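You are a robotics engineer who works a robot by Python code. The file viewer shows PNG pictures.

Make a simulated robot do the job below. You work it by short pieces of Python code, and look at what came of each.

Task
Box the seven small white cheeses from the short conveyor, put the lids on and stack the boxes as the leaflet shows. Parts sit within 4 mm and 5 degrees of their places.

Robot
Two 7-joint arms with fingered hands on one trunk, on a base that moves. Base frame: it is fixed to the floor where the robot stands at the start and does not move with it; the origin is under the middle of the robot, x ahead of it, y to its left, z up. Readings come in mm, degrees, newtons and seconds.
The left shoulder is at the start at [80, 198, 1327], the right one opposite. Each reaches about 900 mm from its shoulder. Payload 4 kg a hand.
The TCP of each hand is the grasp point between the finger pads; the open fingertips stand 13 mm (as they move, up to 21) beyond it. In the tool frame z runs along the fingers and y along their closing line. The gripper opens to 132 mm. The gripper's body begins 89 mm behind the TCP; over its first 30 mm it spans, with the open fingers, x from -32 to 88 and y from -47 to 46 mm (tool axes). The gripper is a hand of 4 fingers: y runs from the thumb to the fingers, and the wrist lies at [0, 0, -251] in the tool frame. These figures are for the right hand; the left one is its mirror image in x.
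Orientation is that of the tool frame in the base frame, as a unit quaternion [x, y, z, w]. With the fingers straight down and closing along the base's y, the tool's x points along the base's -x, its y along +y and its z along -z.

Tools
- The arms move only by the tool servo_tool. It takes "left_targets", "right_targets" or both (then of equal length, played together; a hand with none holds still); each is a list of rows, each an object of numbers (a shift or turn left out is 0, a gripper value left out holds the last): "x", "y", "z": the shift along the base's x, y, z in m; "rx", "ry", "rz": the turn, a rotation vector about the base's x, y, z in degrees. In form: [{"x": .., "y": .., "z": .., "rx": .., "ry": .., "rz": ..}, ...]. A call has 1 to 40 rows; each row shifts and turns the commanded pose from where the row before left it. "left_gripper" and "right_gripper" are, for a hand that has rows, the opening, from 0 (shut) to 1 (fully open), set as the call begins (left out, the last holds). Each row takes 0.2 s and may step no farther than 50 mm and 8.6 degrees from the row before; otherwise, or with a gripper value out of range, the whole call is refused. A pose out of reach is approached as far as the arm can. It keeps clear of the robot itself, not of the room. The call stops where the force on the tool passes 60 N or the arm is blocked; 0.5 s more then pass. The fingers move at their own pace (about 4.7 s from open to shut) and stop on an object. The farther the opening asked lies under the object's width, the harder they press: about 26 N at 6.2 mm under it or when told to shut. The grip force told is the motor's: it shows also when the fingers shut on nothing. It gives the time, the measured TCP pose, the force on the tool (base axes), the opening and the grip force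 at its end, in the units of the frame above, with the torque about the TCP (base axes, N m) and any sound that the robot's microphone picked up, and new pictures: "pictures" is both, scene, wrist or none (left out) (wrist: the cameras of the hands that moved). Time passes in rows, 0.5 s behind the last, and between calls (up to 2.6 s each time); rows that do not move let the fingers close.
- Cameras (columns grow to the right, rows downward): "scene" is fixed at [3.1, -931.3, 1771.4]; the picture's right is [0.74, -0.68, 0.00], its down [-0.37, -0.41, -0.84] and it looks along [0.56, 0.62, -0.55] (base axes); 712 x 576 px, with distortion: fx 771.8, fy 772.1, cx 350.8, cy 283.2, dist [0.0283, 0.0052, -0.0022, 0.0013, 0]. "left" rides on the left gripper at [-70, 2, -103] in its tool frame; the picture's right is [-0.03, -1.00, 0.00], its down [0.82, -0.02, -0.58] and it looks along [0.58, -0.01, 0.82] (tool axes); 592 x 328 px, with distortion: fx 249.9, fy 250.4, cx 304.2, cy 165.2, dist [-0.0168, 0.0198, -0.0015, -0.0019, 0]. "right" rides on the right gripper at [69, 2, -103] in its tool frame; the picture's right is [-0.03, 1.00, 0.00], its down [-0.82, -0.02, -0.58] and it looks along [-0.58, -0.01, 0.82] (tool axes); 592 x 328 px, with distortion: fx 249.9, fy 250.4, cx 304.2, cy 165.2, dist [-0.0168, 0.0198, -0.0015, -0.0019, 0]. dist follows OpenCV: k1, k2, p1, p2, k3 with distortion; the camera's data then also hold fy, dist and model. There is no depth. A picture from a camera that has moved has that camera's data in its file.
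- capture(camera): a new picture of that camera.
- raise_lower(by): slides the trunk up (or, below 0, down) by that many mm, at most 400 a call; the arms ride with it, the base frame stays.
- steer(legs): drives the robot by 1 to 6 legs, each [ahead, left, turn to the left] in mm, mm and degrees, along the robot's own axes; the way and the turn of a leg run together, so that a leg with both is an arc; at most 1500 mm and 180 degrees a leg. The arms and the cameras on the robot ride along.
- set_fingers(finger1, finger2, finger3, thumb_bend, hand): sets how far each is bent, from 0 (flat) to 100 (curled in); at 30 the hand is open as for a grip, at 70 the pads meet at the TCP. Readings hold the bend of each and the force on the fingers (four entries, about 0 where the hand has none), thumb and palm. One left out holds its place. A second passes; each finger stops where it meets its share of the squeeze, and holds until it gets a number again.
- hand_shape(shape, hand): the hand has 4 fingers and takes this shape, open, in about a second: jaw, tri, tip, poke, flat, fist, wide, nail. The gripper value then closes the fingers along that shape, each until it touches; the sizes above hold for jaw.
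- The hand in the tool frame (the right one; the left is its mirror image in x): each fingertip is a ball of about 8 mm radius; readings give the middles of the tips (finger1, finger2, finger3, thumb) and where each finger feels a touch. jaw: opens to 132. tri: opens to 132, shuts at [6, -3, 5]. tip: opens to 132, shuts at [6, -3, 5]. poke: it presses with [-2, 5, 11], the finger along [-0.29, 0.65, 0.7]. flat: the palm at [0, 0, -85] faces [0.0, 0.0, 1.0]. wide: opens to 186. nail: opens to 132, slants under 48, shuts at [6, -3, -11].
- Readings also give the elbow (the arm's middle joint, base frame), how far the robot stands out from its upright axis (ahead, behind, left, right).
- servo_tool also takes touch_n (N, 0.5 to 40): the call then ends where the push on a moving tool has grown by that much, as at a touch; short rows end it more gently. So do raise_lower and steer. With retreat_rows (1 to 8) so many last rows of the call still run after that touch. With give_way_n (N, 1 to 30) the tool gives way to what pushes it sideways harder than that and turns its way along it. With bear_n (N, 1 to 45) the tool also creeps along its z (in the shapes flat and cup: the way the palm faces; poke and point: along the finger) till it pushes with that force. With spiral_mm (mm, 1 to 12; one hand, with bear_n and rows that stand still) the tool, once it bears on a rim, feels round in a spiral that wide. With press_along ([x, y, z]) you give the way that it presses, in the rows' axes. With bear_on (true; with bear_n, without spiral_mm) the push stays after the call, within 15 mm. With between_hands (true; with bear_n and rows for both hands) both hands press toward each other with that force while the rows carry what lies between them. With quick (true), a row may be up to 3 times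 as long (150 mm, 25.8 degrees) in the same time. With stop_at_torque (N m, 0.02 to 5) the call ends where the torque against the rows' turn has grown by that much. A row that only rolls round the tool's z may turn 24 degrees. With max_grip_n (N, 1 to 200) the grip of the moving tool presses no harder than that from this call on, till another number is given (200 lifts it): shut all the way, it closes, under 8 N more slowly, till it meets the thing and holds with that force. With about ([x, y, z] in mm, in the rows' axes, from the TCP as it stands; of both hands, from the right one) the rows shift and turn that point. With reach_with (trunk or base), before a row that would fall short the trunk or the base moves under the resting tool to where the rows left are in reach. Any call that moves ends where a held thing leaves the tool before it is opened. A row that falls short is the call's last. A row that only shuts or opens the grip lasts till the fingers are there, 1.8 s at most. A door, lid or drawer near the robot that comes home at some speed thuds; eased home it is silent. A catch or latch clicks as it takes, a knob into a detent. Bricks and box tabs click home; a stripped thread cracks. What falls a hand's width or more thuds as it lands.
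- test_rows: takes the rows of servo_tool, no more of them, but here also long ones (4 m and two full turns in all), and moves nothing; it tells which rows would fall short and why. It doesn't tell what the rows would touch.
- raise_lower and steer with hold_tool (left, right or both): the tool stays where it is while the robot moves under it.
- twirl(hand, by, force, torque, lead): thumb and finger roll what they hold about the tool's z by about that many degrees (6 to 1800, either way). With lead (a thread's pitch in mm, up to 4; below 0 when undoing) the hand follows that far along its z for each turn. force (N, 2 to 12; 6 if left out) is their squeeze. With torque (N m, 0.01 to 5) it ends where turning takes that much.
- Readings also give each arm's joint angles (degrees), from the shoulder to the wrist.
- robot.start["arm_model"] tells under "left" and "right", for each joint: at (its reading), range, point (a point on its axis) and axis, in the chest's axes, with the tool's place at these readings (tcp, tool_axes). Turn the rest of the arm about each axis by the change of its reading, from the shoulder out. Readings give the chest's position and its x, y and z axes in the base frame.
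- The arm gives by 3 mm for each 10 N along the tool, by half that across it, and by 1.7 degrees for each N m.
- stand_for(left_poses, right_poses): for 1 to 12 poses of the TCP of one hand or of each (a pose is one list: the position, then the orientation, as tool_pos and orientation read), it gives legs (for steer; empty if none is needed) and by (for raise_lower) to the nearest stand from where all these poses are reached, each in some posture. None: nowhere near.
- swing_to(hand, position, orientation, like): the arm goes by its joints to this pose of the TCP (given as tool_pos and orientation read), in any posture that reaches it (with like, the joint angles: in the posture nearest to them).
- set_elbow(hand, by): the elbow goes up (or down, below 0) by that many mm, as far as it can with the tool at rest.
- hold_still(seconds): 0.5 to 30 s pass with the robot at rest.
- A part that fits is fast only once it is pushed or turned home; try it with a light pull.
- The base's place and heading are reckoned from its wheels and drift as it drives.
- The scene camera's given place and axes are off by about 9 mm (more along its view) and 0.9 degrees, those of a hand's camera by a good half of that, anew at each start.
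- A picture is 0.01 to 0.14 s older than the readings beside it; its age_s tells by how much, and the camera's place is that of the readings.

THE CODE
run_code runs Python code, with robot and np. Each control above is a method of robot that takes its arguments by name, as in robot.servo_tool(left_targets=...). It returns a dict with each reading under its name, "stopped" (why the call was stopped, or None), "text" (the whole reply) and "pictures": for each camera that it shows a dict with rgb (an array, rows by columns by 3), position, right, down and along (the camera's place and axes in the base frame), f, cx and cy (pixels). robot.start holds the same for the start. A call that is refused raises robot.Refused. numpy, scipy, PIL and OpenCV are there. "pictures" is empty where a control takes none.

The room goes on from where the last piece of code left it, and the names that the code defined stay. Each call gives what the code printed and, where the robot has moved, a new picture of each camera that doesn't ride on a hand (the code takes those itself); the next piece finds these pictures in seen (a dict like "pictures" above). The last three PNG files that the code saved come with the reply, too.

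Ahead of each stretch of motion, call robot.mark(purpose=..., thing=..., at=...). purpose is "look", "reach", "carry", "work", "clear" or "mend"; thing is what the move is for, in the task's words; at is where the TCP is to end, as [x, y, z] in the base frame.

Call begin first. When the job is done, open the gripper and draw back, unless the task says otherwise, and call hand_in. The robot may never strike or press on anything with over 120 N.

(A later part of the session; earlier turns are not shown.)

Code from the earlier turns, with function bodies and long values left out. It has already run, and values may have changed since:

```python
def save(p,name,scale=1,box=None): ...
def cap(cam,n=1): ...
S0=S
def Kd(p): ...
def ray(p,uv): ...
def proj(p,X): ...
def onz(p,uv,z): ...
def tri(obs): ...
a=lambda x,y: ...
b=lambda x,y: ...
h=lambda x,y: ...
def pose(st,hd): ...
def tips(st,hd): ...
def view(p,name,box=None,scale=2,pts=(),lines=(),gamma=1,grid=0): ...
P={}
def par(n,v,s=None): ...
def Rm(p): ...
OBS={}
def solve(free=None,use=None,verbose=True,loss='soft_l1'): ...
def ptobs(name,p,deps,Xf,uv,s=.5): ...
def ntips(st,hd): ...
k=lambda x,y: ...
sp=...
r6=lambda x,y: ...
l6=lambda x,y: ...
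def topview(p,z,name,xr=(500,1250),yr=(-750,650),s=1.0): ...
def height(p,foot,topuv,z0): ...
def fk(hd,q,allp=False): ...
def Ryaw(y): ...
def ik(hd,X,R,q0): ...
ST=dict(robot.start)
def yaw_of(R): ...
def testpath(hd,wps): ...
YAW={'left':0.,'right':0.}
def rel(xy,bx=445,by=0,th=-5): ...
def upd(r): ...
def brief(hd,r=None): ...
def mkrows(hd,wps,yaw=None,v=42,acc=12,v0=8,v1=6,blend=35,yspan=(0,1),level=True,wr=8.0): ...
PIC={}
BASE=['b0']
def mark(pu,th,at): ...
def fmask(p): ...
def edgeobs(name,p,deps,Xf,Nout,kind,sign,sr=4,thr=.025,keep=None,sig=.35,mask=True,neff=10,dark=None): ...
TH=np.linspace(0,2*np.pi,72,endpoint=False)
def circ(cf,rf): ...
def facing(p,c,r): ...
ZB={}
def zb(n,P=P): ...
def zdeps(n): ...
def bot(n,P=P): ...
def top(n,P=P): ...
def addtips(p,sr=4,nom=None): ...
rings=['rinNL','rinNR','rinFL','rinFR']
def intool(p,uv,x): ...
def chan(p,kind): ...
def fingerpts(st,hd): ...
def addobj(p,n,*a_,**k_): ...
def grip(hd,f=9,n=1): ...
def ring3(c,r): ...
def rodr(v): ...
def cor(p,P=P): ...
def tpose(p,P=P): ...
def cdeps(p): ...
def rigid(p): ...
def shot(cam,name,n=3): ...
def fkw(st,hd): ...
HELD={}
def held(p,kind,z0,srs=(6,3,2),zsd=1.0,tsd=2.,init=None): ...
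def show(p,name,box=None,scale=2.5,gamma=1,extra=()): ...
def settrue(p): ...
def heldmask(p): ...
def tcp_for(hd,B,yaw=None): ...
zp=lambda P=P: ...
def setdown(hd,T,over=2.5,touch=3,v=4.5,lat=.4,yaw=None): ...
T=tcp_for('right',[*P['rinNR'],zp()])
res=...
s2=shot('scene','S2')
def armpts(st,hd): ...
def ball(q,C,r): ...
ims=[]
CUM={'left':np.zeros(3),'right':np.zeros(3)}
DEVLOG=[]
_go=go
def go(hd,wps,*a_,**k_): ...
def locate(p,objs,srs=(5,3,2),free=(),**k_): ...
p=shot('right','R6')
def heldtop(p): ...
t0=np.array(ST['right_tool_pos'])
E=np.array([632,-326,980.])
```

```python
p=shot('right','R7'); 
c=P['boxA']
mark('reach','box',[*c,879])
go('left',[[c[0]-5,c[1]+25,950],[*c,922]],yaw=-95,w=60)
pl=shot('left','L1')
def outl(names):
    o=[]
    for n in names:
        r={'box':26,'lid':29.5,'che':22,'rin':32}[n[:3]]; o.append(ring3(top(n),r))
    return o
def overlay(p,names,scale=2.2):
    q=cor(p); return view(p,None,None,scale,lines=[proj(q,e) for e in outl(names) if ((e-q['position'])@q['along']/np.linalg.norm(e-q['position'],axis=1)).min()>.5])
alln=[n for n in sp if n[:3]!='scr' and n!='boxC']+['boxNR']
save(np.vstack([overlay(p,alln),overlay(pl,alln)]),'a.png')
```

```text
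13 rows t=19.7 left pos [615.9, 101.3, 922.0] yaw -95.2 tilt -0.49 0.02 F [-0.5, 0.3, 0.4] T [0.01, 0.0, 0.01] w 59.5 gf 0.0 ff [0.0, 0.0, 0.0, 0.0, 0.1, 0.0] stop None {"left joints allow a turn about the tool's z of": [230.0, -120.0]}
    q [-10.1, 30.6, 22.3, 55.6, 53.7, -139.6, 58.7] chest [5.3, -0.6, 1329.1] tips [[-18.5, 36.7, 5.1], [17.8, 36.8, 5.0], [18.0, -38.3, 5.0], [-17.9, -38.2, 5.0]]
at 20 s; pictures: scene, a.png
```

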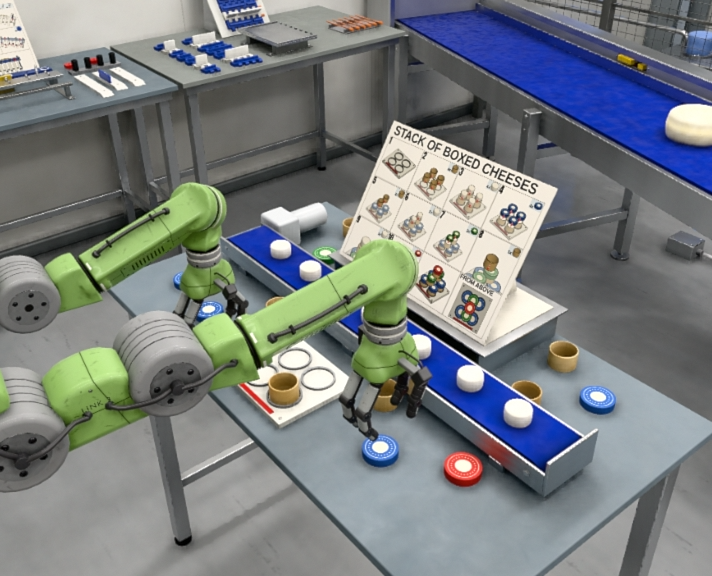

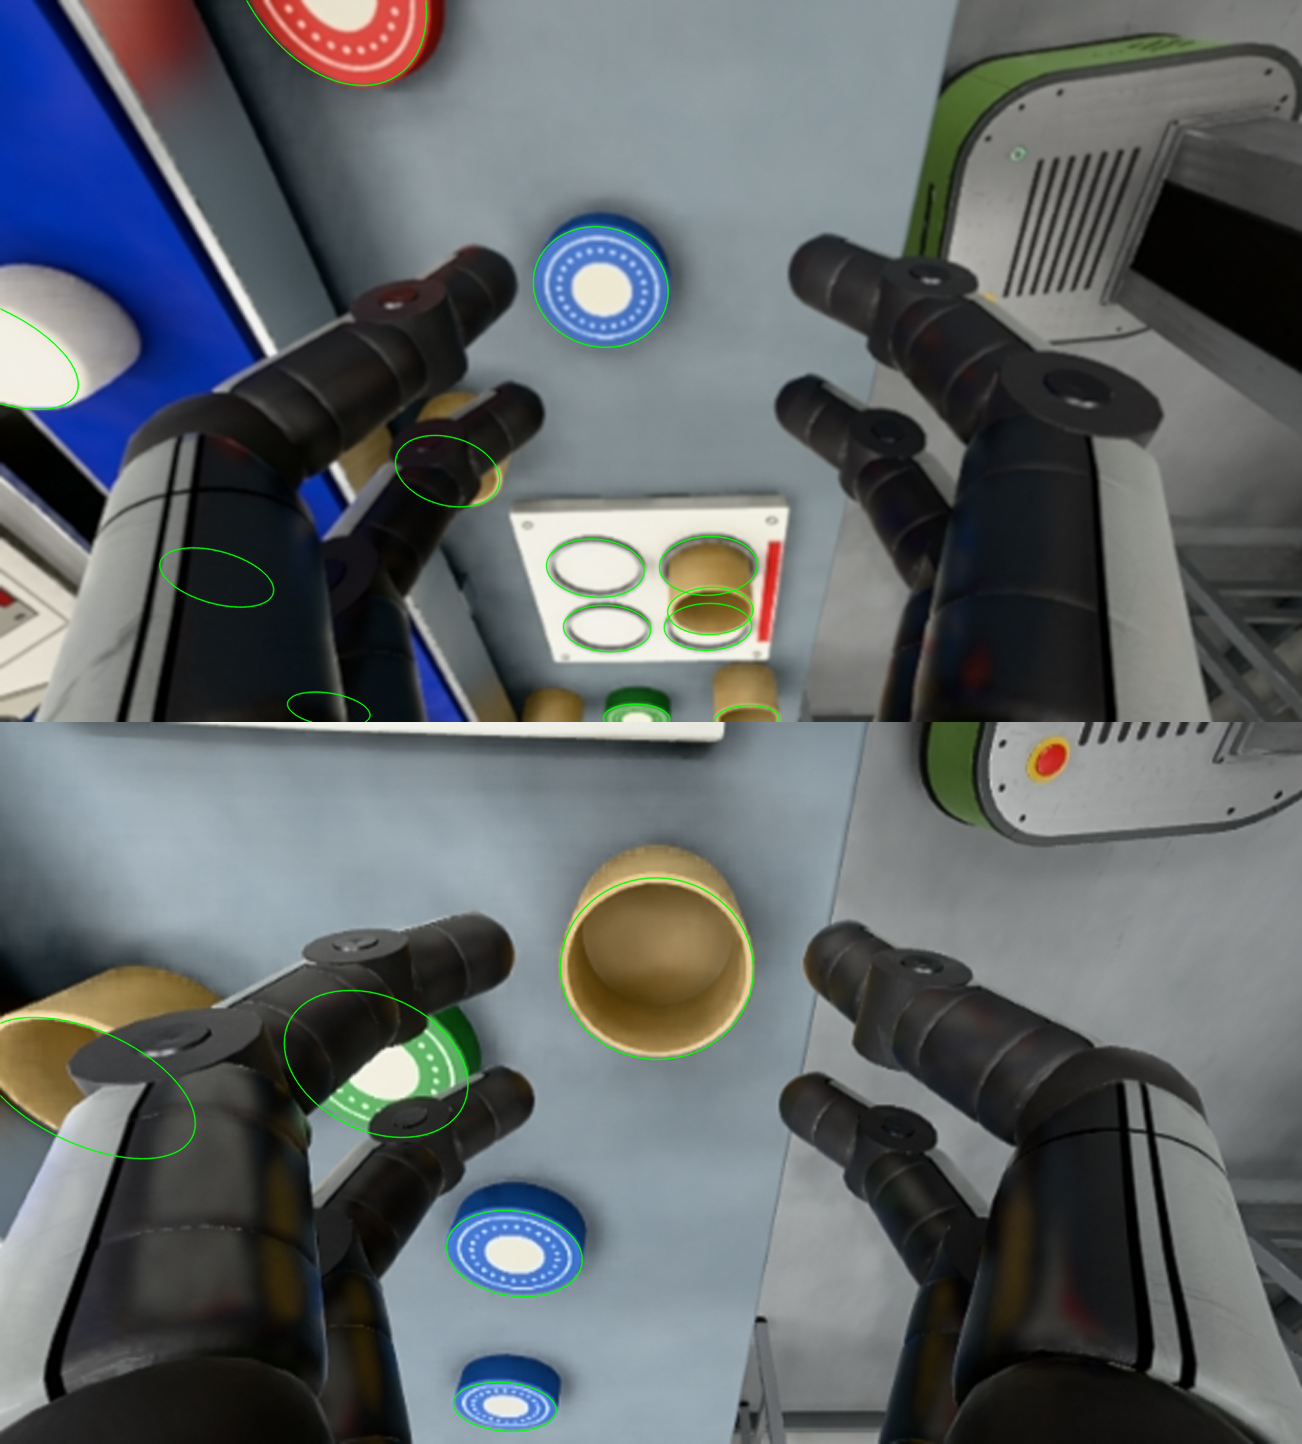

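```python
par('rho',4,2)
def cheese_edges(p,name,deps,frame,sr,keep=True,kind='red',which='tb',mask=True,thr=.06):
    """frame(P)->(top centre, axes with z up)"""
    c,A=frame(P); cam=cor(p)['position']; cnt=0
    for wh,sg in (('t',1),('b',-1)):
        if wh not in which: continue
        core=lambda P,dt,sg=sg:np.c_[(P['rc'][0]-P['rho'][0])*np.cos(TH+dt),(P['rc'][0]-P['rho'][0])*np.sin(TH+dt),0*TH+(-P['rho'][0] if sg>0 else P['rho'][0]-P['hc'][0])]
        def nrm(dt,core=core,P0={k_:P[k_].copy() for k_ in ('rc','rho','hc')},sg=sg):
            rad=np.c_[np.cos(TH+dt),np.sin(TH+dt),0*TH]; v=(cam-c)@A-core(P0,dt); vr=(v*rad).sum(1); n=rad*v[:,2:3]-np.outer(vr,[0,0,1]); return n/np.linalg.norm(n,axis=1)[:,None]
        NN={0:nrm(0),.01:nrm(.01)}
        def X(P,dt,core=core,NN=NN):
            c,A=frame(P); return c+(core(P,dt)+P['rho'][0]*NN[dt])@A.T
        cnt+=edgeobs(name+'.'+wh,p,list(deps)+['rc','rho','hc'],X,NN[0]@A.T,kind,-1,sr,keep=(NN[0][:,2]*sg>.03)&keep,thr=thr,mask=mask)
    return cnt
_addobj2=addobj
def addobj(p,n,sr=4,**k_):
    if n[:3]=='che': return cheese_edges(p,n,[n]+zdeps(n),lambda P:(top(n,P),np.eye(3)),sr,**k_)
    return _addobj2(p,n,sr,**k_)
for k_ in [k_ for k_ in OBS if ':h.' in k_]: OBS.pop(k_)
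R7,L1=PIC['R7'],PIC['L1']
for sr in (3,2,2):
    for n in ['lidB3','lidR','rinFR','rinFL','boxNR','che6']: addobj(R7,n,sr+2*(n=='che6'),**({'bottom':False} if n=='boxNR' else {}))
    for n in ['boxA','boxB','lidG1','lidB2','lidB1']: addobj(L1,n,sr)
    for i in range(1,8): addobj(S0,f'che{i}',2); OBS.pop(f'S_che{i}',None)
    addtips(L1,sr);addtips(R7,sr)
    res=solve(verbose=False)
res=solve(verbose=[n for n in P if n[:3] not in('tip','scr')])
print({k_:v for k_,v in res.items() if v>.9})
print('column',onz(cor(R7),(1135/2.2,268/2.2),280),onz(cor(R7),(1178/2.2,180/2.2),280), 'base front',onz(cor(R7),(950/2.2,230/2.2),280))
print(tpose(L1)[0])
settrue(L1); c=P['boxA']
go('left',[[*c,879.5]],yaw=-95,v=20)
p=shot('left','L2'); locate(p,['boxA','lidG1','lidB2'])
grip('left',8)
p3=shot('left','L3'); held(p3,'box',tpose(p)[0][2]-top('boxA')[2])
save(np.vstack([show(p,None,scale=2.2),show(p3,None,scale=2.2)]),'a.png')
```

```text
boxA [616.33 101.21] +- [0.31 0.37]
boxB [788.57 127.3 ] +- [0.55 0.46]
boxC [ 652.16 -193.22] +- [0.32 0.3 ]
boxD [ 758.02 -203.91] +- [0.44 0.34]
boxE [ 928.13 -381.92] +- [1.26 0.97]
boxF [1072.29 -359.88] +- [1.06 0.74]
boxG [1132.71  265.09] +- [1.84 1.86]
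boxNR [633.28 -79.46] +- [0.36 0.48]
che1 [889.   241.35] +- [1.08 1.25]
che2 [877.37 129.03] +- [1.03 1.12]
che3 [864.24   8.44] +- [1.   0.98]
che4 [858.87 -73.79] +- [1.   0.91]
che5 [ 846.94 -202.01] +- [1.01 0.8 ]
che6 [ 844.71 -321.3 ] +- [1.08 0.64]
che7 [ 832.42 -428.65] +- [1.08 0.7 ]
hb [33.27] +- [0.12]
hc [26.56] +- [0.96]
hl [14.42] +- [0.13]
hp [11.83] +- [0.22]
hr [4.4] +- [0.09]
left [ 2.91  6.78  6.74 -0.56 -0.12 -0.14] +- [0.39 0.3  0.33 0.12 0.13 0.09]
lidB1 [726.41 371.79] +- [0.66 0.95]
lidB2 [690.25 236.54] +- [0.45 0.54]
lidB3 [ 664.21 -287.9 ] +- [0.37 0.35]
lidB4 [1023.61 -464.43] +- [1.03 0.75]
lidG1 [713.95 136.75] +- [0.42 0.45]
lidG2 [1013.89  237.17] +- [1.59 1.68]
lidR [ 729.11 -406.91] +- [0.51 0.47]
peL0 [-0.09 -0.6   0.81 -0.1  -0.   -0.02] +- [0.47 0.57 0.61 0.12 0.1  0.09]
peL1 [ 0.23  0.24  0.25  0.   -0.05  0.04] +- [0.35 0.38 0.42 0.09 0.1  0.09]
peR0 [-0.18 -0.13  0.21  0.07  0.04 -0.04] +- [0.52 0.51 0.54 0.07 0.08 0.07]
peR1 [-0.16  0.07 -0.3  -0.03 -0.02 -0.01] +- [0.28 0.3  0.27 0.05 0.07 0.05]
peR2 [ 0.31  1.07 -0.01  0.01  0.08  0.02] +- [0.28 0.3  0.28 0.05 0.06 0.05]
peR4 [ 0.43  0.39  0.53 -0.02 -0.08  0.08] +- [0.28 0.29 0.31 0.08 0.09 0.07]
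peR5 [-0.41  0.43 -0.22 -0.03 -0.04 -0.  ] +- [0.27 0.29 0.3  0.08 0.08 0.06]
peR6 [ 0.42 -0.24 -0.05 -0.01 -0.05  0.03] +- [0.27 0.29 0.3  0.08 0.08 0.06]
peR7 [ 0.13 -0.15  0.47 -0.05  0.02 -0.02] +- [0.4  0.46 0.39 0.07 0.08 0.05]
rb [26.09] +- [0.06]
rbi [23.96] +- [0.05]
rc [22.02] +- [0.17]
rho [3.86] +- [1.03]
ri [27.54] +- [0.06]
right [ 3.43 -2.81  1.89  0.22  0.25 -0.11] +- [0.21 0.18 0.28 0.06 0.06 0.06]
rinFL [712.85 -12.97] +- [0.38 0.35]
rinFR [706.82 -86.59] +- [0.36 0.29]
rinNL [639.07  -6.77] +- [0.32 0.32]
rinNR [633.05 -80.52] +- [0.29 0.28]
rl [29.48] +- [0.08]
ro [32.05] +- [0.06]
rt [7.98] +- [0.06]
rw [13.13] +- [0.06]
scene [ 5.64 -4.17 12.54 -0.51 -0.27 -1.14] +- [1.61 1.57 1.57 0.06 0.07 0.05]
zc [937.94] +- [0.99]
zt [851.35] +- [0.39]
{'S_boxA': 1.1, 'S_boxB': 1.42, 'R1:rinFR.of': 1.04, 'R3:rinFR.on': 1.04, 'R7:rinFR.of': 1.19, 'R7:rinFL.of': 1.25}
column [-69.6  68.6 280. ] [-78.1 -68.7 280. ] base front [234.1 -31.4 280. ]
[616.4 101.7 922.5]
3 rows t=20.9 left pos [615.0, 101.7, 878.8] yaw -95.1 tilt 0.40 -0.10 F [0.4, -0.5, 0.1] T [0.01, 0.02, -0.01] w 59.6 gf 0.1 ff [0.0, 0.0, 0.1, 0.0, 0.1, 0.0] stop None {"left joints allow a turn about the tool's z of": [220.0, -130.0]}
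    q [-10.1, 30.3, 16.8, 56.4, 46.5, -129.0, 51.4] chest [5.0, -0.6, 1329.1] tips [[-18.5, 36.7, 5.1], [17.8, 36.8, 5.0], [18.0, -38.3, 5.0], [-17.9, -38.2, 5.0]]
peL2 [ 0.01 -0.55  1.29 -0.06  0.02 -0.04] +- [0.06 0.08 0.15 0.06 0.09 0.05]
{'L2:boxA.o': 0.41, 'L2:boxA.i': 0.35, 'L2:boxA.b': 0.15, 'L2:lidB2.o': 0.32, 'L2:lidB2.w': 0.26, 'L2:lidB2.b': 0.29}
true tcp [614.8 101.7 879.6] dev [588.  239.3 988.3]
t=22.5 left pos [615.3, 101.7, 878.7] yaw -95.1 tilt 0.40 -0.10 F [0.5, 0.7, -0.6] T [0.0, -0.01, 0.02] w 36.8 gf 8.0 ff [7.0, 7.6, 6.3, 0.1, 7.4, 0.0] stop None {'left_mean force': [-0.14, -0.13, 0.18], 'left_touch': [[-15.1, 21.3, 4.7], [16.2, 20.8, 4.9], [15.0, -21.2, 3.6], [-15.4, -19.7, 5.4]], 'right_mean force': [0.06, 0.02, 0.25], "left joints allow a turn about the tool's z of": [220.0, -130.0]}
    q [-10.1, 30.3, 16.8, 56.4, 46.5, -129.1, 51.4] chest [5.4, -0.6, 1329.1] tips [[-17.8, 24.2, 5.1], [18.2, 26.0, 5.2], [18.5, -24.7, 4.2], [-18.9, -24.9, 4.5]]
held [ 0.14 -0.05 -5.63  0.2   0.05] {'L3:h.i': 0.37, 'L3:h.o': 0.3, 'L3:h.b': 0.17}
at 23 s; pictures: scene, a.png
```

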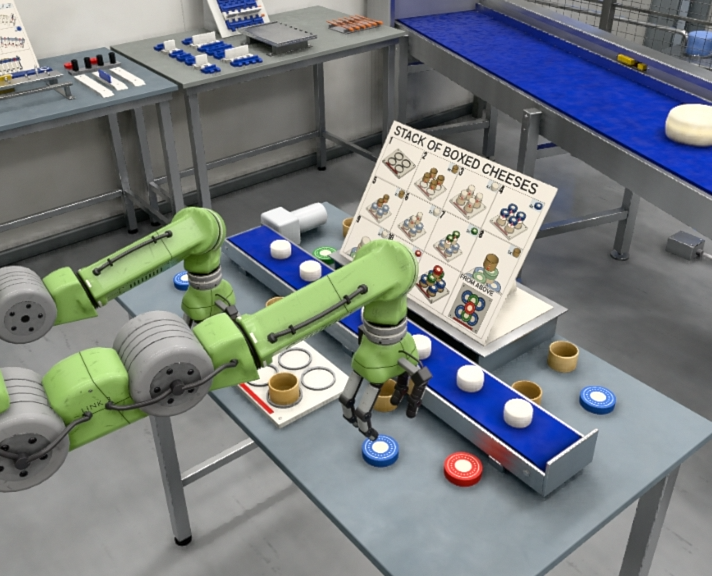

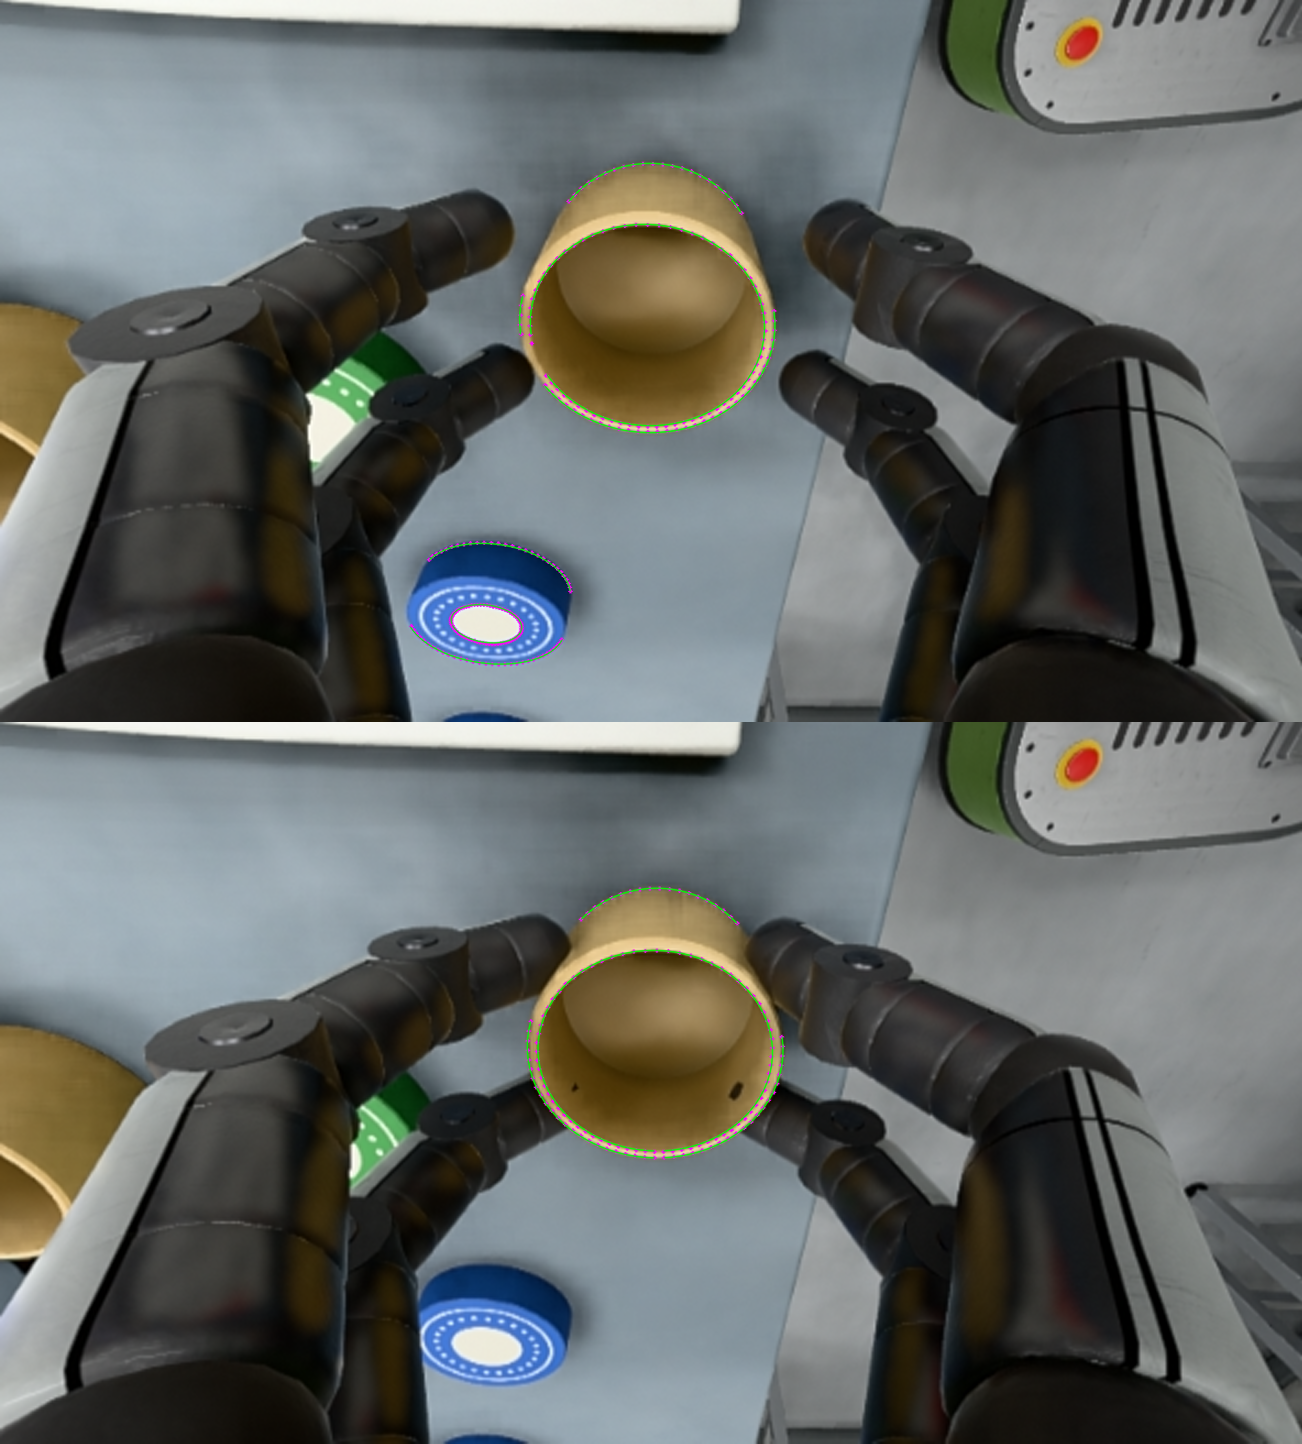

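```python
q=cor(PIC['L2'])
for zf in (2,4,6,8,10): print(zf,proj(q,bot('boxA')+[2,24,zf])*2.2+.6)
_mk=mkrows
def mkrows(hd,wps,yaw=None,level=0.,**k_):
    rows=_mk(hd,wps,yaw,level=False,**k_); R=pose(ST,hd)[1]; tilt=(R*Ryaw(YAW[hd]).inv()).as_rotvec(degrees=True)
    for r in rows: r['rx']=float(-tilt[0]*level/len(rows)); r['ry']=float(-tilt[1]*level/len(rows))
    return rows
settrue(PIC['L2']); t0=np.array(ST['left_tool_pos']); T=tcp_for('left',[*P['rinNL'],zp()],-95); print(T)
mark('carry','box',T)
go('left',[t0+[0,0,42],T+[0,0,32],T+[0,0,12]],yaw=-95,v=30,level=.6)
p=shot('left','L4'); held(p,'box',-5.5); heldmask(p); locate(p,['rinNL','rinFL','boxNR','lidG1','lidB2'])
print(tcp_for('left',[*P['rinNL'],zp()]))
show(p,'a.png')
```

```text
2 [651.8 351.3]
4 [651.5 355.2]
6 [651.3 359.3]
8 [651.1 363.5]
10 [650.9 367.8]
[639.2  -7.  890.8]
7 rows t=24.4 left pos [638.8, -9.3, 901.7] yaw -94.6 tilt 0.16 -0.01 F [0.5, -0.3, -0.1] T [-0.01, 0.0, 0.02] w 35.7 gf 7.8 ff [5.5, 7.5, 5.6, 0.1, 7.4, 0.0] stop None {'left_touch': [[-16.1, 21.3, 4.7], [16.2, 21.0, 5.7], [15.3, -19.9, 5.5], [-15.7, -20.2, 4.9]], "left joints allow a turn about the tool's z of": [230.0, -120.0]}
    q [-20.4, 46.0, 13.4, 38.5, 41.1, -120.5, 56.9] chest [4.0, -1.5, 1320.3] tips [[-18.0, 24.2, 5.0], [18.2, 26.0, 5.2], [18.1, -22.4, 3.7], [-18.9, -24.9, 4.5]]
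held [ 0.11 -0.07 -5.55  0.1  -0.06] {'L4:h.i': 0.37, 'L4:h.o': 0.42, 'L4:h.b': 0.32}
peL4 [ 0.01 -0.27  2.25 -0.17  0.16 -0.06] +- [0.1  0.05 0.24 0.03 0.13 0.02]
{'L4:rinNL.on': 0.94, 'L4:rinFL.of': 0.7, 'L4:rinFL.on': 0.46, 'L4:rinFL.if': 0.33, 'L4:boxNR.o': 1.54, 'L4:boxNR.i': 1.59, 'L4:lidG1.o': 0.33, 'L4:lidG1.w': 0.2, 'L4:lidG1.b': 0.25, 'L4:lidB2.o': 0.34, 'L4:lidB2.w': 0.14, 'L4:lidB2.b': 0.17}
true tcp [639.1  -8.8 903.8] dev [587.9 237.5 989.3]
[639.2  -6.9 890.9]
at 24 s; pictures: scene, a.png
```

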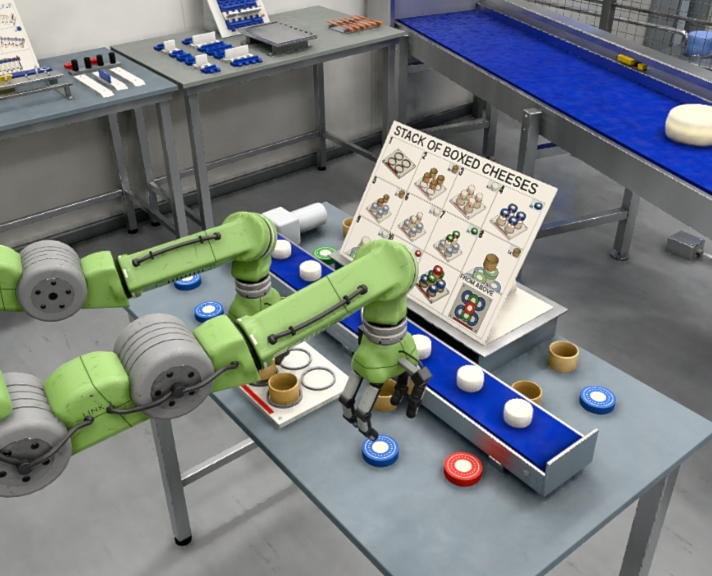

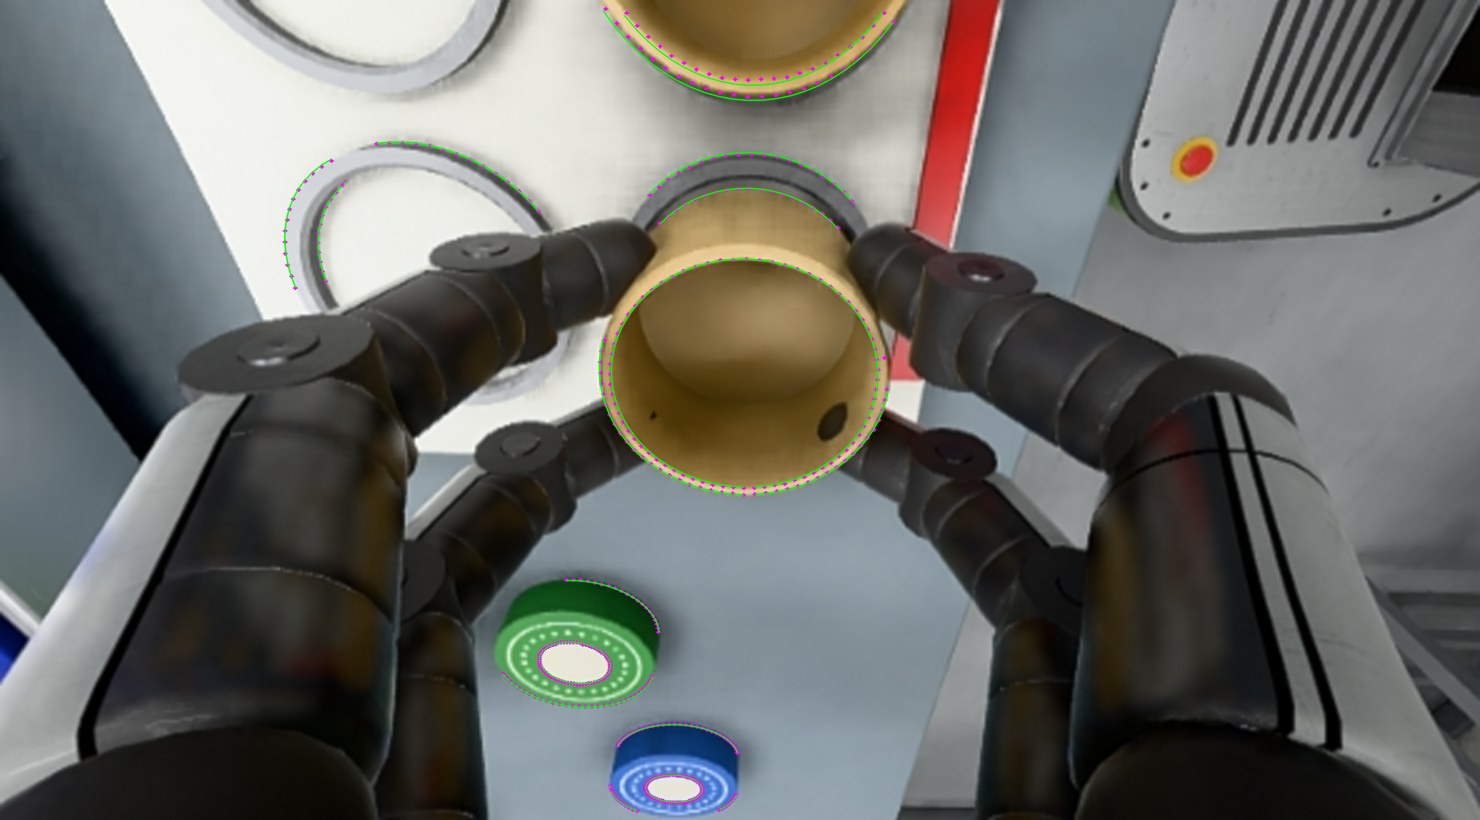

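```python
def ba(show_=()):
    for k_ in [k_ for k_ in OBS if ':h.' in k_]: OBS.pop(k_)
    res=solve(verbose=list(show_) or False); print({k_:v for k_,v in res.items() if v>1})
addobj(p,'rinFR',3); ba(['left','right','boxNR','peL4','peL2','rinNL','rinNR'])
held(p,'box',-5.5); T=tcp_for('left',[*P['rinNL'],zp()]); t=tpose(p)[0]; print(t,T)
settrue(p); ST['left_tool_pos'][1]+=.7
setdown('left',T)
p=shot('left','L5'); held(p,'box',-5.5); heldmask(p); locate(p,['rinNL','rinFL','rinFR','boxNR','lidG1','lidB2'])
print(heldtop(p),P['rinNL'],zp()+P['hb'])
show(p,'a.png')
```

```text
boxNR [633.33 -80.08] +- [0.28 0.27]
left [ 2.85  6.9   6.49 -0.59 -0.13 -0.11] +- [0.29 0.22 0.31 0.08 0.09 0.07]
peL2 [ 0.07 -0.36  0.84 -0.03  0.02 -0.02] +- [0.3  0.33 0.36 0.08 0.09 0.07]
peL4 [ 0.24 -0.16  1.14 -0.01 -0.02  0.03] +- [0.28 0.28 0.41 0.07 0.09 0.06]
right [ 3.49 -2.81  2.01  0.21  0.26 -0.12] +- [0.2  0.17 0.28 0.05 0.06 0.05]
rinNL [639.21  -6.57] +- [0.27 0.28]
rinNR [633.13 -80.33] +- [0.26 0.25]
{'S_boxA': 1.07, 'S_boxB': 1.52, 'R1:rinFR.of': 1.03, 'R3:rinFR.on': 1.07, 'R7:rinFR.of': 1.19, 'R7:rinFL.of': 1.27}
held [ 0.05 -0.02 -5.79  0.04 -0.14] {'L4:h.i': 0.31, 'L4:h.o': 0.39}
[639.3  -8.6 902.7] [639.3  -6.5 890.7]
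5 rows t=26.1 left pos [639.3, -7.8, 888.9] yaw -94.6 tilt 0.24 -0.09 F [0.3, 0.2, 0.0] T [0.01, -0.02, 0.0] w 36.4 gf 8.0 ff [8.9, 8.3, 8.7, 0.1, 7.7, 0.1] stop stopped in row 5 (left hand): the force on the tool changed by as much as was asked; the commanded pose now lies on the row's line, as far along as the tool got {'left_touch': [[-14.0, 20.8, 4.8], [16.2, 21.3, 5.2], [15.3, -20.9, 5.0], [-15.8, -20.0, 5.8]], "left joints allow a turn about the tool's z of": [220.0, -120.0], 'stopped in row 5 (left hand)': "the force on the tool changed by as much as was asked; the commanded pose now lies on the row's line, as far along as the tool got"}
    q [-20.2, 46.5, 11.7, 37.8, 39.4, -117.6, 55.1] chest [4.0, -1.8, 1320.4] tips [[-17.8, 24.7, 5.2], [17.9, 25.5, 5.3], [18.0, -25.1, 4.4], [-18.9, -24.9, 4.5]]
held [-0.02 -0.09 -5.65 -0.1  -0.22] {'L5:h.i': 0.32, 'L5:h.o': 0.34, 'L5:h.b': 0.47}
peL5 [ 0.21  0.43  1.49  0.05 -0.05  0.08] +- [0.05 0.03 0.15 0.03 0.07 0.02]
{'L5:rinNL.on': 0.38, 'L5:rinFL.of': 0.46, 'L5:rinFL.on': 0.32, 'L5:rinFL.if': 0.38, 'L5:rinFR.of': 0.35, 'L5:rinFR.on': 0.3, 'L5:rinFR.if': 0.16, 'L5:boxNR.o': 0.28, 'L5:boxNR.i': 0.52, 'L5:lidG1.o': 0.26, 'L5:lidG1.w': 0.19, 'L5:lidG1.b': 0.2, 'L5:lidB2.w': 0.18, 'L5:lidB2.b': 0.11}
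true tcp [640.3  -7.1 890.8] dev [589.1 237.7 990.8]
[640.1  -7.2 896.5] [639.2  -6.6] [896.5]
at 26 s; pictures: scene, a.png
```

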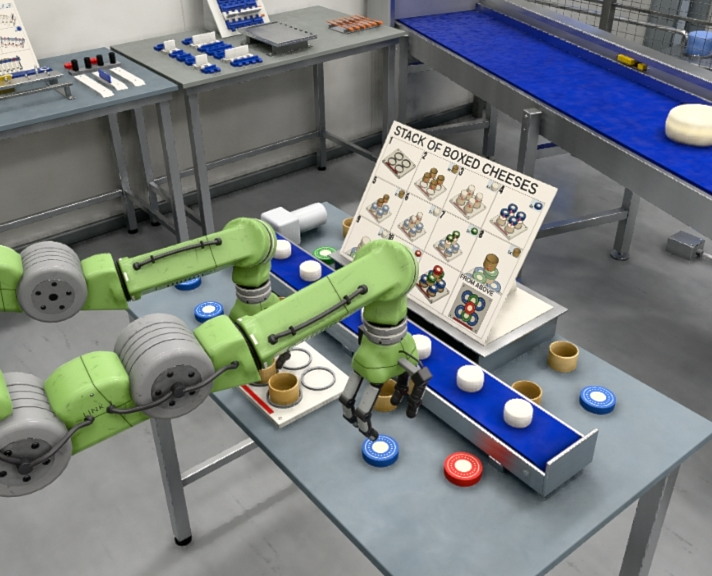

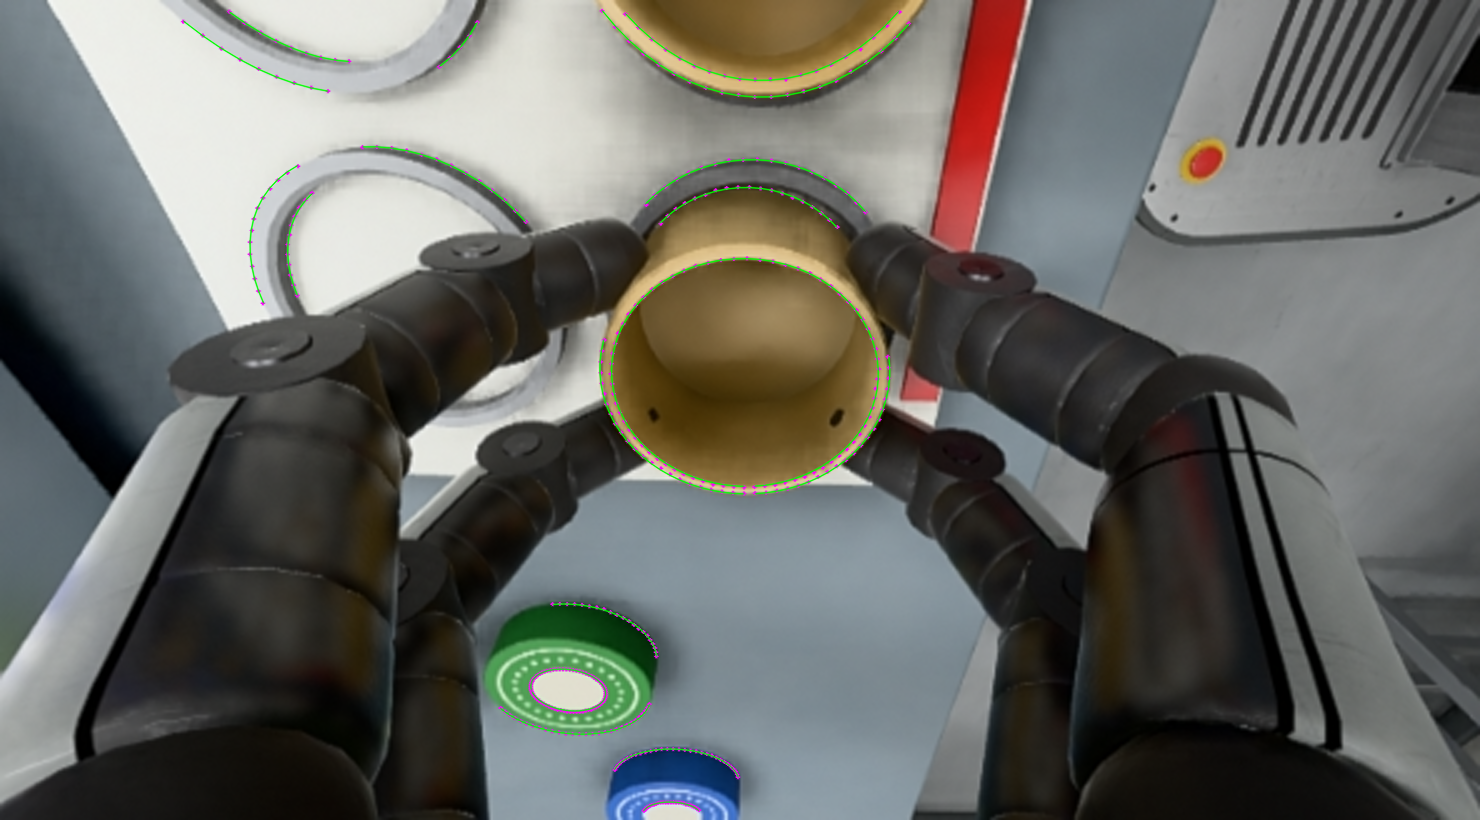

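```python
par('boxNL',heldtop(p)[:2],.6); ZB['boxNL']=(['zt','hp'],zp)
Sc=cor(S0)
for z in (930,945,960,975): print(z,onz(Sc,[a(445,103),a(522,68),a(598,118),a(523,152)],z)[:,:2].ravel())
print('rail',onz(Sc,[a(455,140),b(1135,625),a(285,188),b(978,780)],916))
t0=np.array(ST['left_tool_pos']); E=np.array([625,356,1010.])
mark('clear','box',E)
go('left',[t0+[0,0,62],E],yaw=-90,w=58,pre=2,blend=30)
```

```text
930 [ 948.4  386.  1008.2  389.   999.8  309.1  943.4  307.8]
945 [931.7 362.5 990.4 365.4 982.2 287.  926.8 285.8]
960 [915.  339.  972.7 341.9 964.6 264.9 910.2 263.7]
975 [898.3 315.5 954.9 318.4 947.  242.8 893.6 241.6]
rail [[ 940.   367.4  916. ]
 [ 870.2 -525.2  916. ]
 [ 836.7  390.1  916. ]
 [ 760.1 -529.9  916. ]]
15 rows t=31.0 left pos [626.5, 357.4, 1011.5] yaw -90.0 tilt 0.16 -0.16 F [-0.1, 0.6, 0.3] T [0.01, -0.01, 0.02] w 57.8 gf 0.0 ff [0.0, 0.0, 0.1, 0.0, 0.0, 0.0] stop None {"left joints allow a turn about the tool's z of": [230.0, -140.0]}
    q [16.4, 36.1, 37.4, 40.4, 62.2, -150.2, 45.6] chest [4.8, -0.7, 1323.3] tips [[-18.2, 37.1, 5.1], [17.6, 36.3, 4.5], [18.3, -36.9, 4.8], [-17.2, -36.9, 5.7]]
at 31 s; pictures: scene
```

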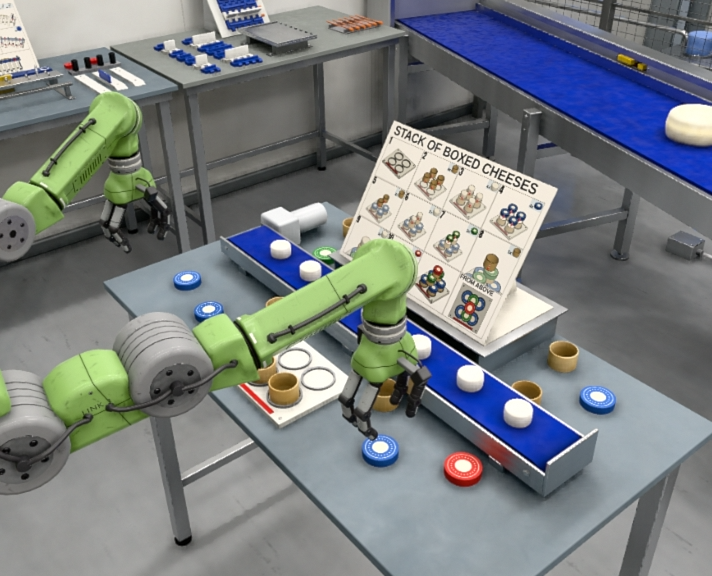

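```python
s3=shot('scene','S3',5)
mark('reach','box',[1050,-402,981])
r=upd(robot.steer(legs=[[450,0,-5]])); brief('left');brief('right');print(ST['robot x, y, heading'])
par('b1',np.zeros(6),[15,15,1,.1,.1,1.5]); BASE[0]='b1'
pr=shot('right','R8');pl=shot('left','L6');s4=shot('scene','S4',5)
alln=[n for n in alln if n!='boxA']+['boxNL']
save(np.vstack([overlay(pr,alln),overlay(pl,alln)]),'a.png')
```

```text
t=34.4 left pos [1112.1, 282.4, 1010.1] yaw -95.1 tilt 0.08 -0.08 F [0.2, -0.2, -0.3] T [-0.03, 0.02, -0.01] w 57.8 gf 0.0 ff [0.1, 0.1, 0.0, 0.0, 0.0, 0.1] stop None {}
    q [16.5, 35.6, 38.1, 40.5, 62.6, -150.6, 46.0] chest [464.0, -17.4, 1323.4] tips [[-18.2, 37.1, 5.1], [17.6, 36.3, 4.5], [18.3, -36.9, 4.8], [-17.2, -36.9, 5.7]]
t=34.4 right pos [1057.6, -397.9, 981.0] yaw 79.8 tilt -0.01 -0.16 F [0.7, -0.1, 1.4] T [0.0, 0.01, 0.01] w 57.0 gf 0.0 ff [0.1, 0.1, 0.0, 0.0, 0.0, 0.0] stop None {}
    q [13.2, 30.5, 55.1, 17.5, 133.6, 128.8, -54.3] chest [464.0, -17.4, 1323.4] tips [[17.8, 36.8, 5.5], [-17.9, 36.9, 5.0], [-18.3, -37.3, 5.4], [17.5, -37.0, 4.6]]
[458.3, -11.9, -5.1]
at 34 s; pictures: scene, a.png
```

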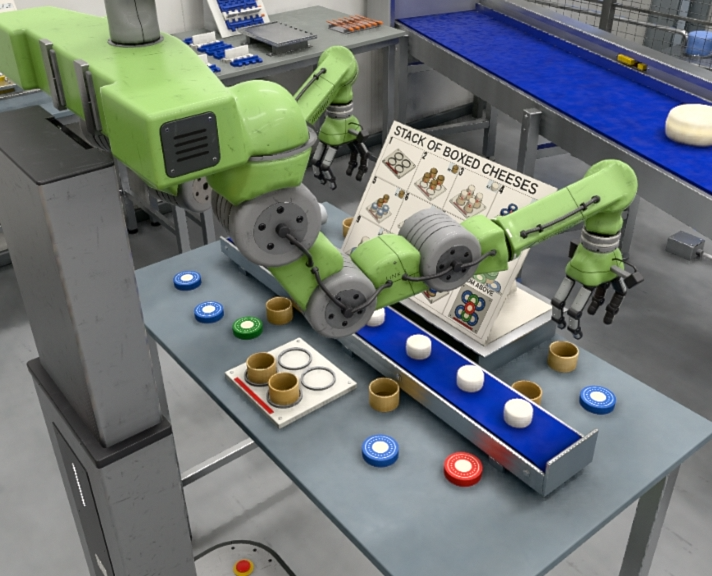

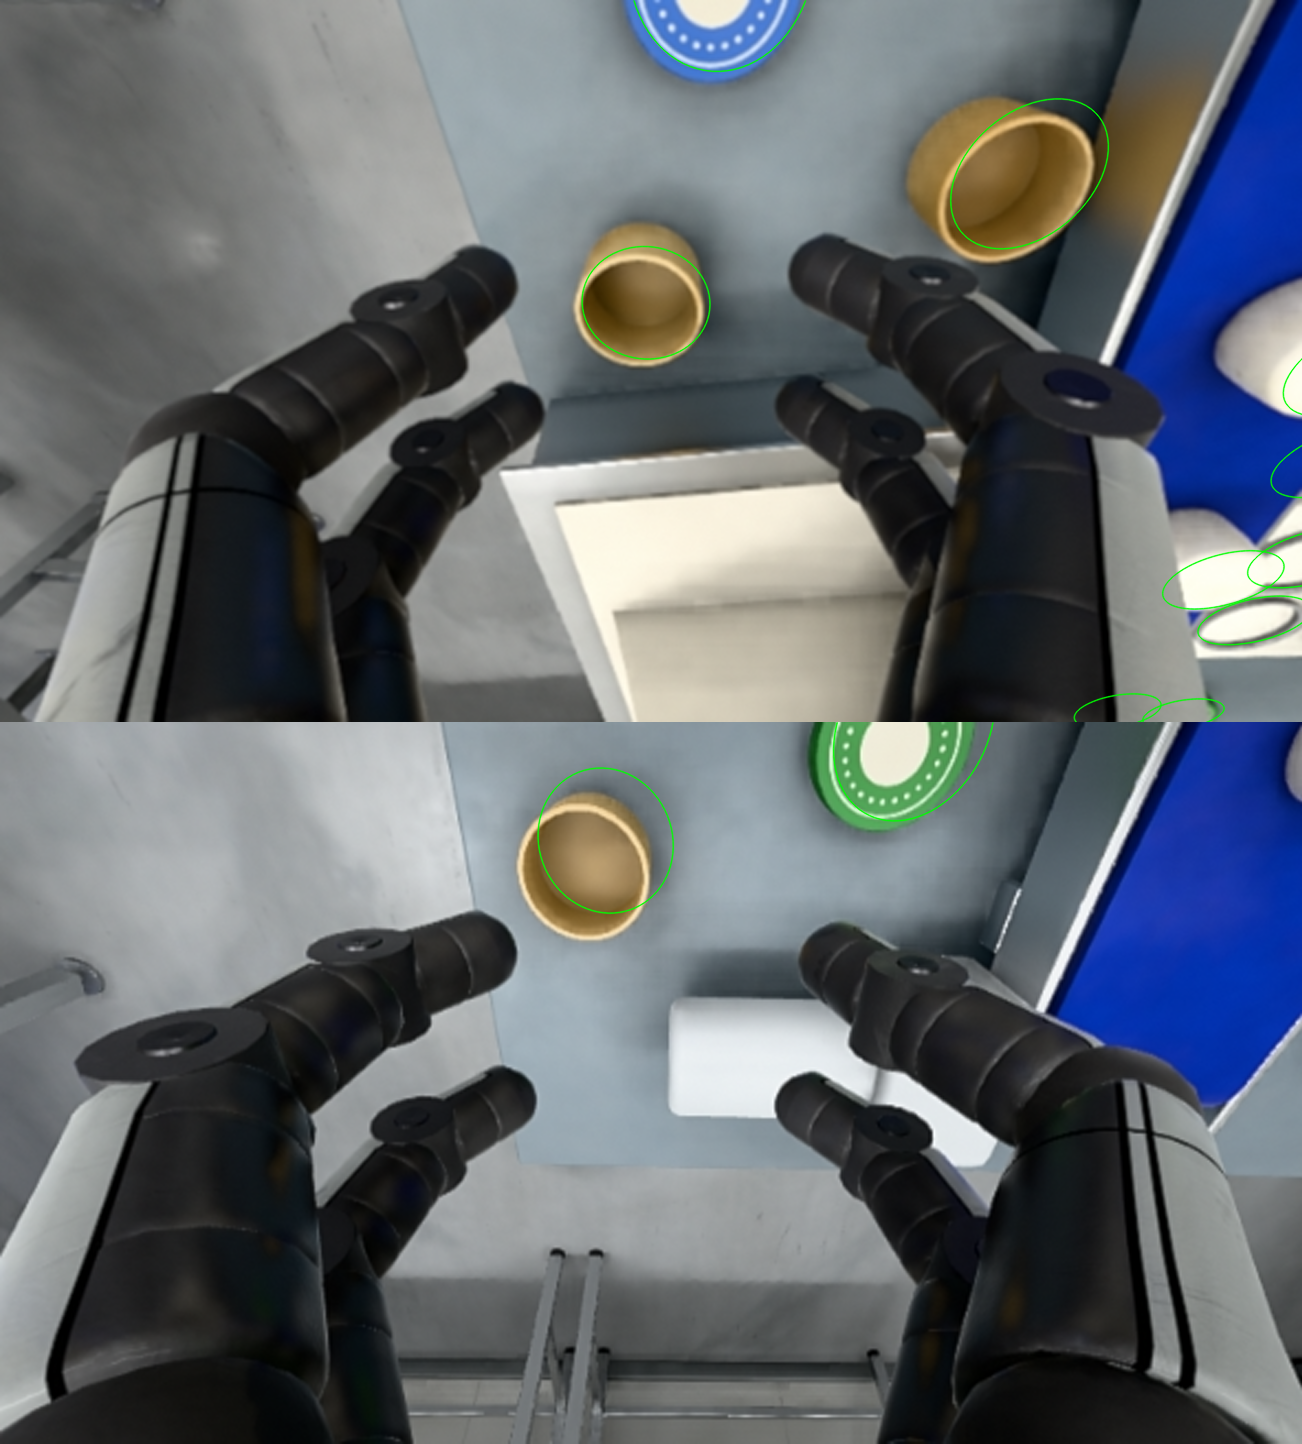

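```python
R8,L6=PIC['R8'],PIC['L6']
g=lambda x,y:((x+.5)/2.2-.5,(y+.5)/2.2-.5)
ptobs('t1',R8,['boxF'],lambda P:top('boxF',P),g(641,313),1.);ptobs('t2',R8,['boxE'],lambda P:top('boxE',P),g(1014,190),1.)
ptobs('t3',L6,['boxG'],lambda P:top('boxG',P),g(584,874-722),1.);ptobs('t4',L6,['lidG2'],lambda P:top('lidG2',P),g(894,751-722),1.)
OBS.pop('S_boxG')
solve(['b1','boxE','boxF','boxG','lidG2'])
for t_ in ('t1','t2','t3','t4'): OBS.pop(t_)
for sr in (4,2,2):
    for n in ['boxE','boxF','lidB4','che6']: addobj(R8,n,sr)
    for n in ['boxG','lidG2']: addobj(L6,n,sr)
    solve(['b1','boxE','boxF','boxG','lidG2','lidB4','che6','peR8','peL6'],verbose=False)
ba(['b1','boxE','boxF','boxG','lidG2','lidB4','che6','peR8','peL6','hc','zc','rho','rc'])
Sc=cor(S0)
print('flange corner',tri([(Sc,b(1072,119)),(cor(R8),g(500,469))]),'sheet',tri([(Sc,b(1012,108)),(cor(R8),g(555,504))]))
zf=tri([(Sc,b(1072,119)),(cor(R8),g(500,469))])[0][2]
print(onz(cor(R8),[g(660,455),g(940,432)],zf))
print('motor',onz(cor(L6),[g(670,1000-722),g(670,1115-722)],895))
print(tpose(R8)[0],tpose(L6)[0])
save(np.vstack([show(R8,None,scale=2.2,extra=outl(['rinFL','che5','che4'])),show(L6,None,scale=2.2)]),'a.png')
```

```text
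b1 [-4.19 -4.48  0.4  -0.03 -0.02  0.18] +- [1.01 1.34 0.95 0.1  0.1  0.16]
boxE [ 928.39 -381.98] +- [0.82 0.67]
boxF [1072.48 -359.79] +- [0.33 0.28]
boxG [1137.8   272.31] +- [1.93 1.18]
lidG2 [1014.79  238.52] +- [1.28 0.99]
b1 [-3.79 -2.75  0.49  0.07  0.03  0.06] +- [1.07 1.13 0.67 0.08 0.08 0.12]
boxE [ 928.78 -379.65] +- [0.82 0.52]
boxF [1072.79 -359.3 ] +- [0.88 0.64]
boxG [1139.04  274.21] +- [1.32 1.09]
che6 [ 843.68 -321.53] +- [0.62 0.48]
hc [26.77] +- [0.86]
lidB4 [1023.46 -463.68] +- [0.9  0.64]
lidG2 [1015.42  238.57] +- [1.22 1.05]
peL6 [-0.22 -0.02  0.4   0.01  0.02 -0.  ] +- [0.7  0.66 0.66 0.1  0.1  0.1 ]
peR8 [ 0.21  0.01 -0.14 -0.01  0.05 -0.07] +- [0.69 0.66 0.62 0.09 0.09 0.1 ]
rc [21.97] +- [0.15]
rho [4.07] +- [0.9]
zc [938.53] +- [0.59]
{'S_boxA': 1.11, 'S_boxB': 1.45, 'S_boxE': 1.64, 'R1:rinFR.of': 1.04, 'R3:rinFR.on': 1.06, 'R7:rinFR.of': 1.19, 'R7:rinFL.of': 1.27}
flange corner (array([1141.6, -317. ,  918.4]), [0.4, 0.4]) sheet (array([1124.5, -294.6,  921.7]), [0.6, 0.6])
[[1073.9 -311.8  918.4]
 [ 961.9 -300.8  918.4]]
motor [[1107.6  325.4  895. ]
 [1111.5  388.3  895. ]]
[1054.5 -400.   980.7] [1108.2  280.1 1011.3]
at 34 s; pictures: a.png
```

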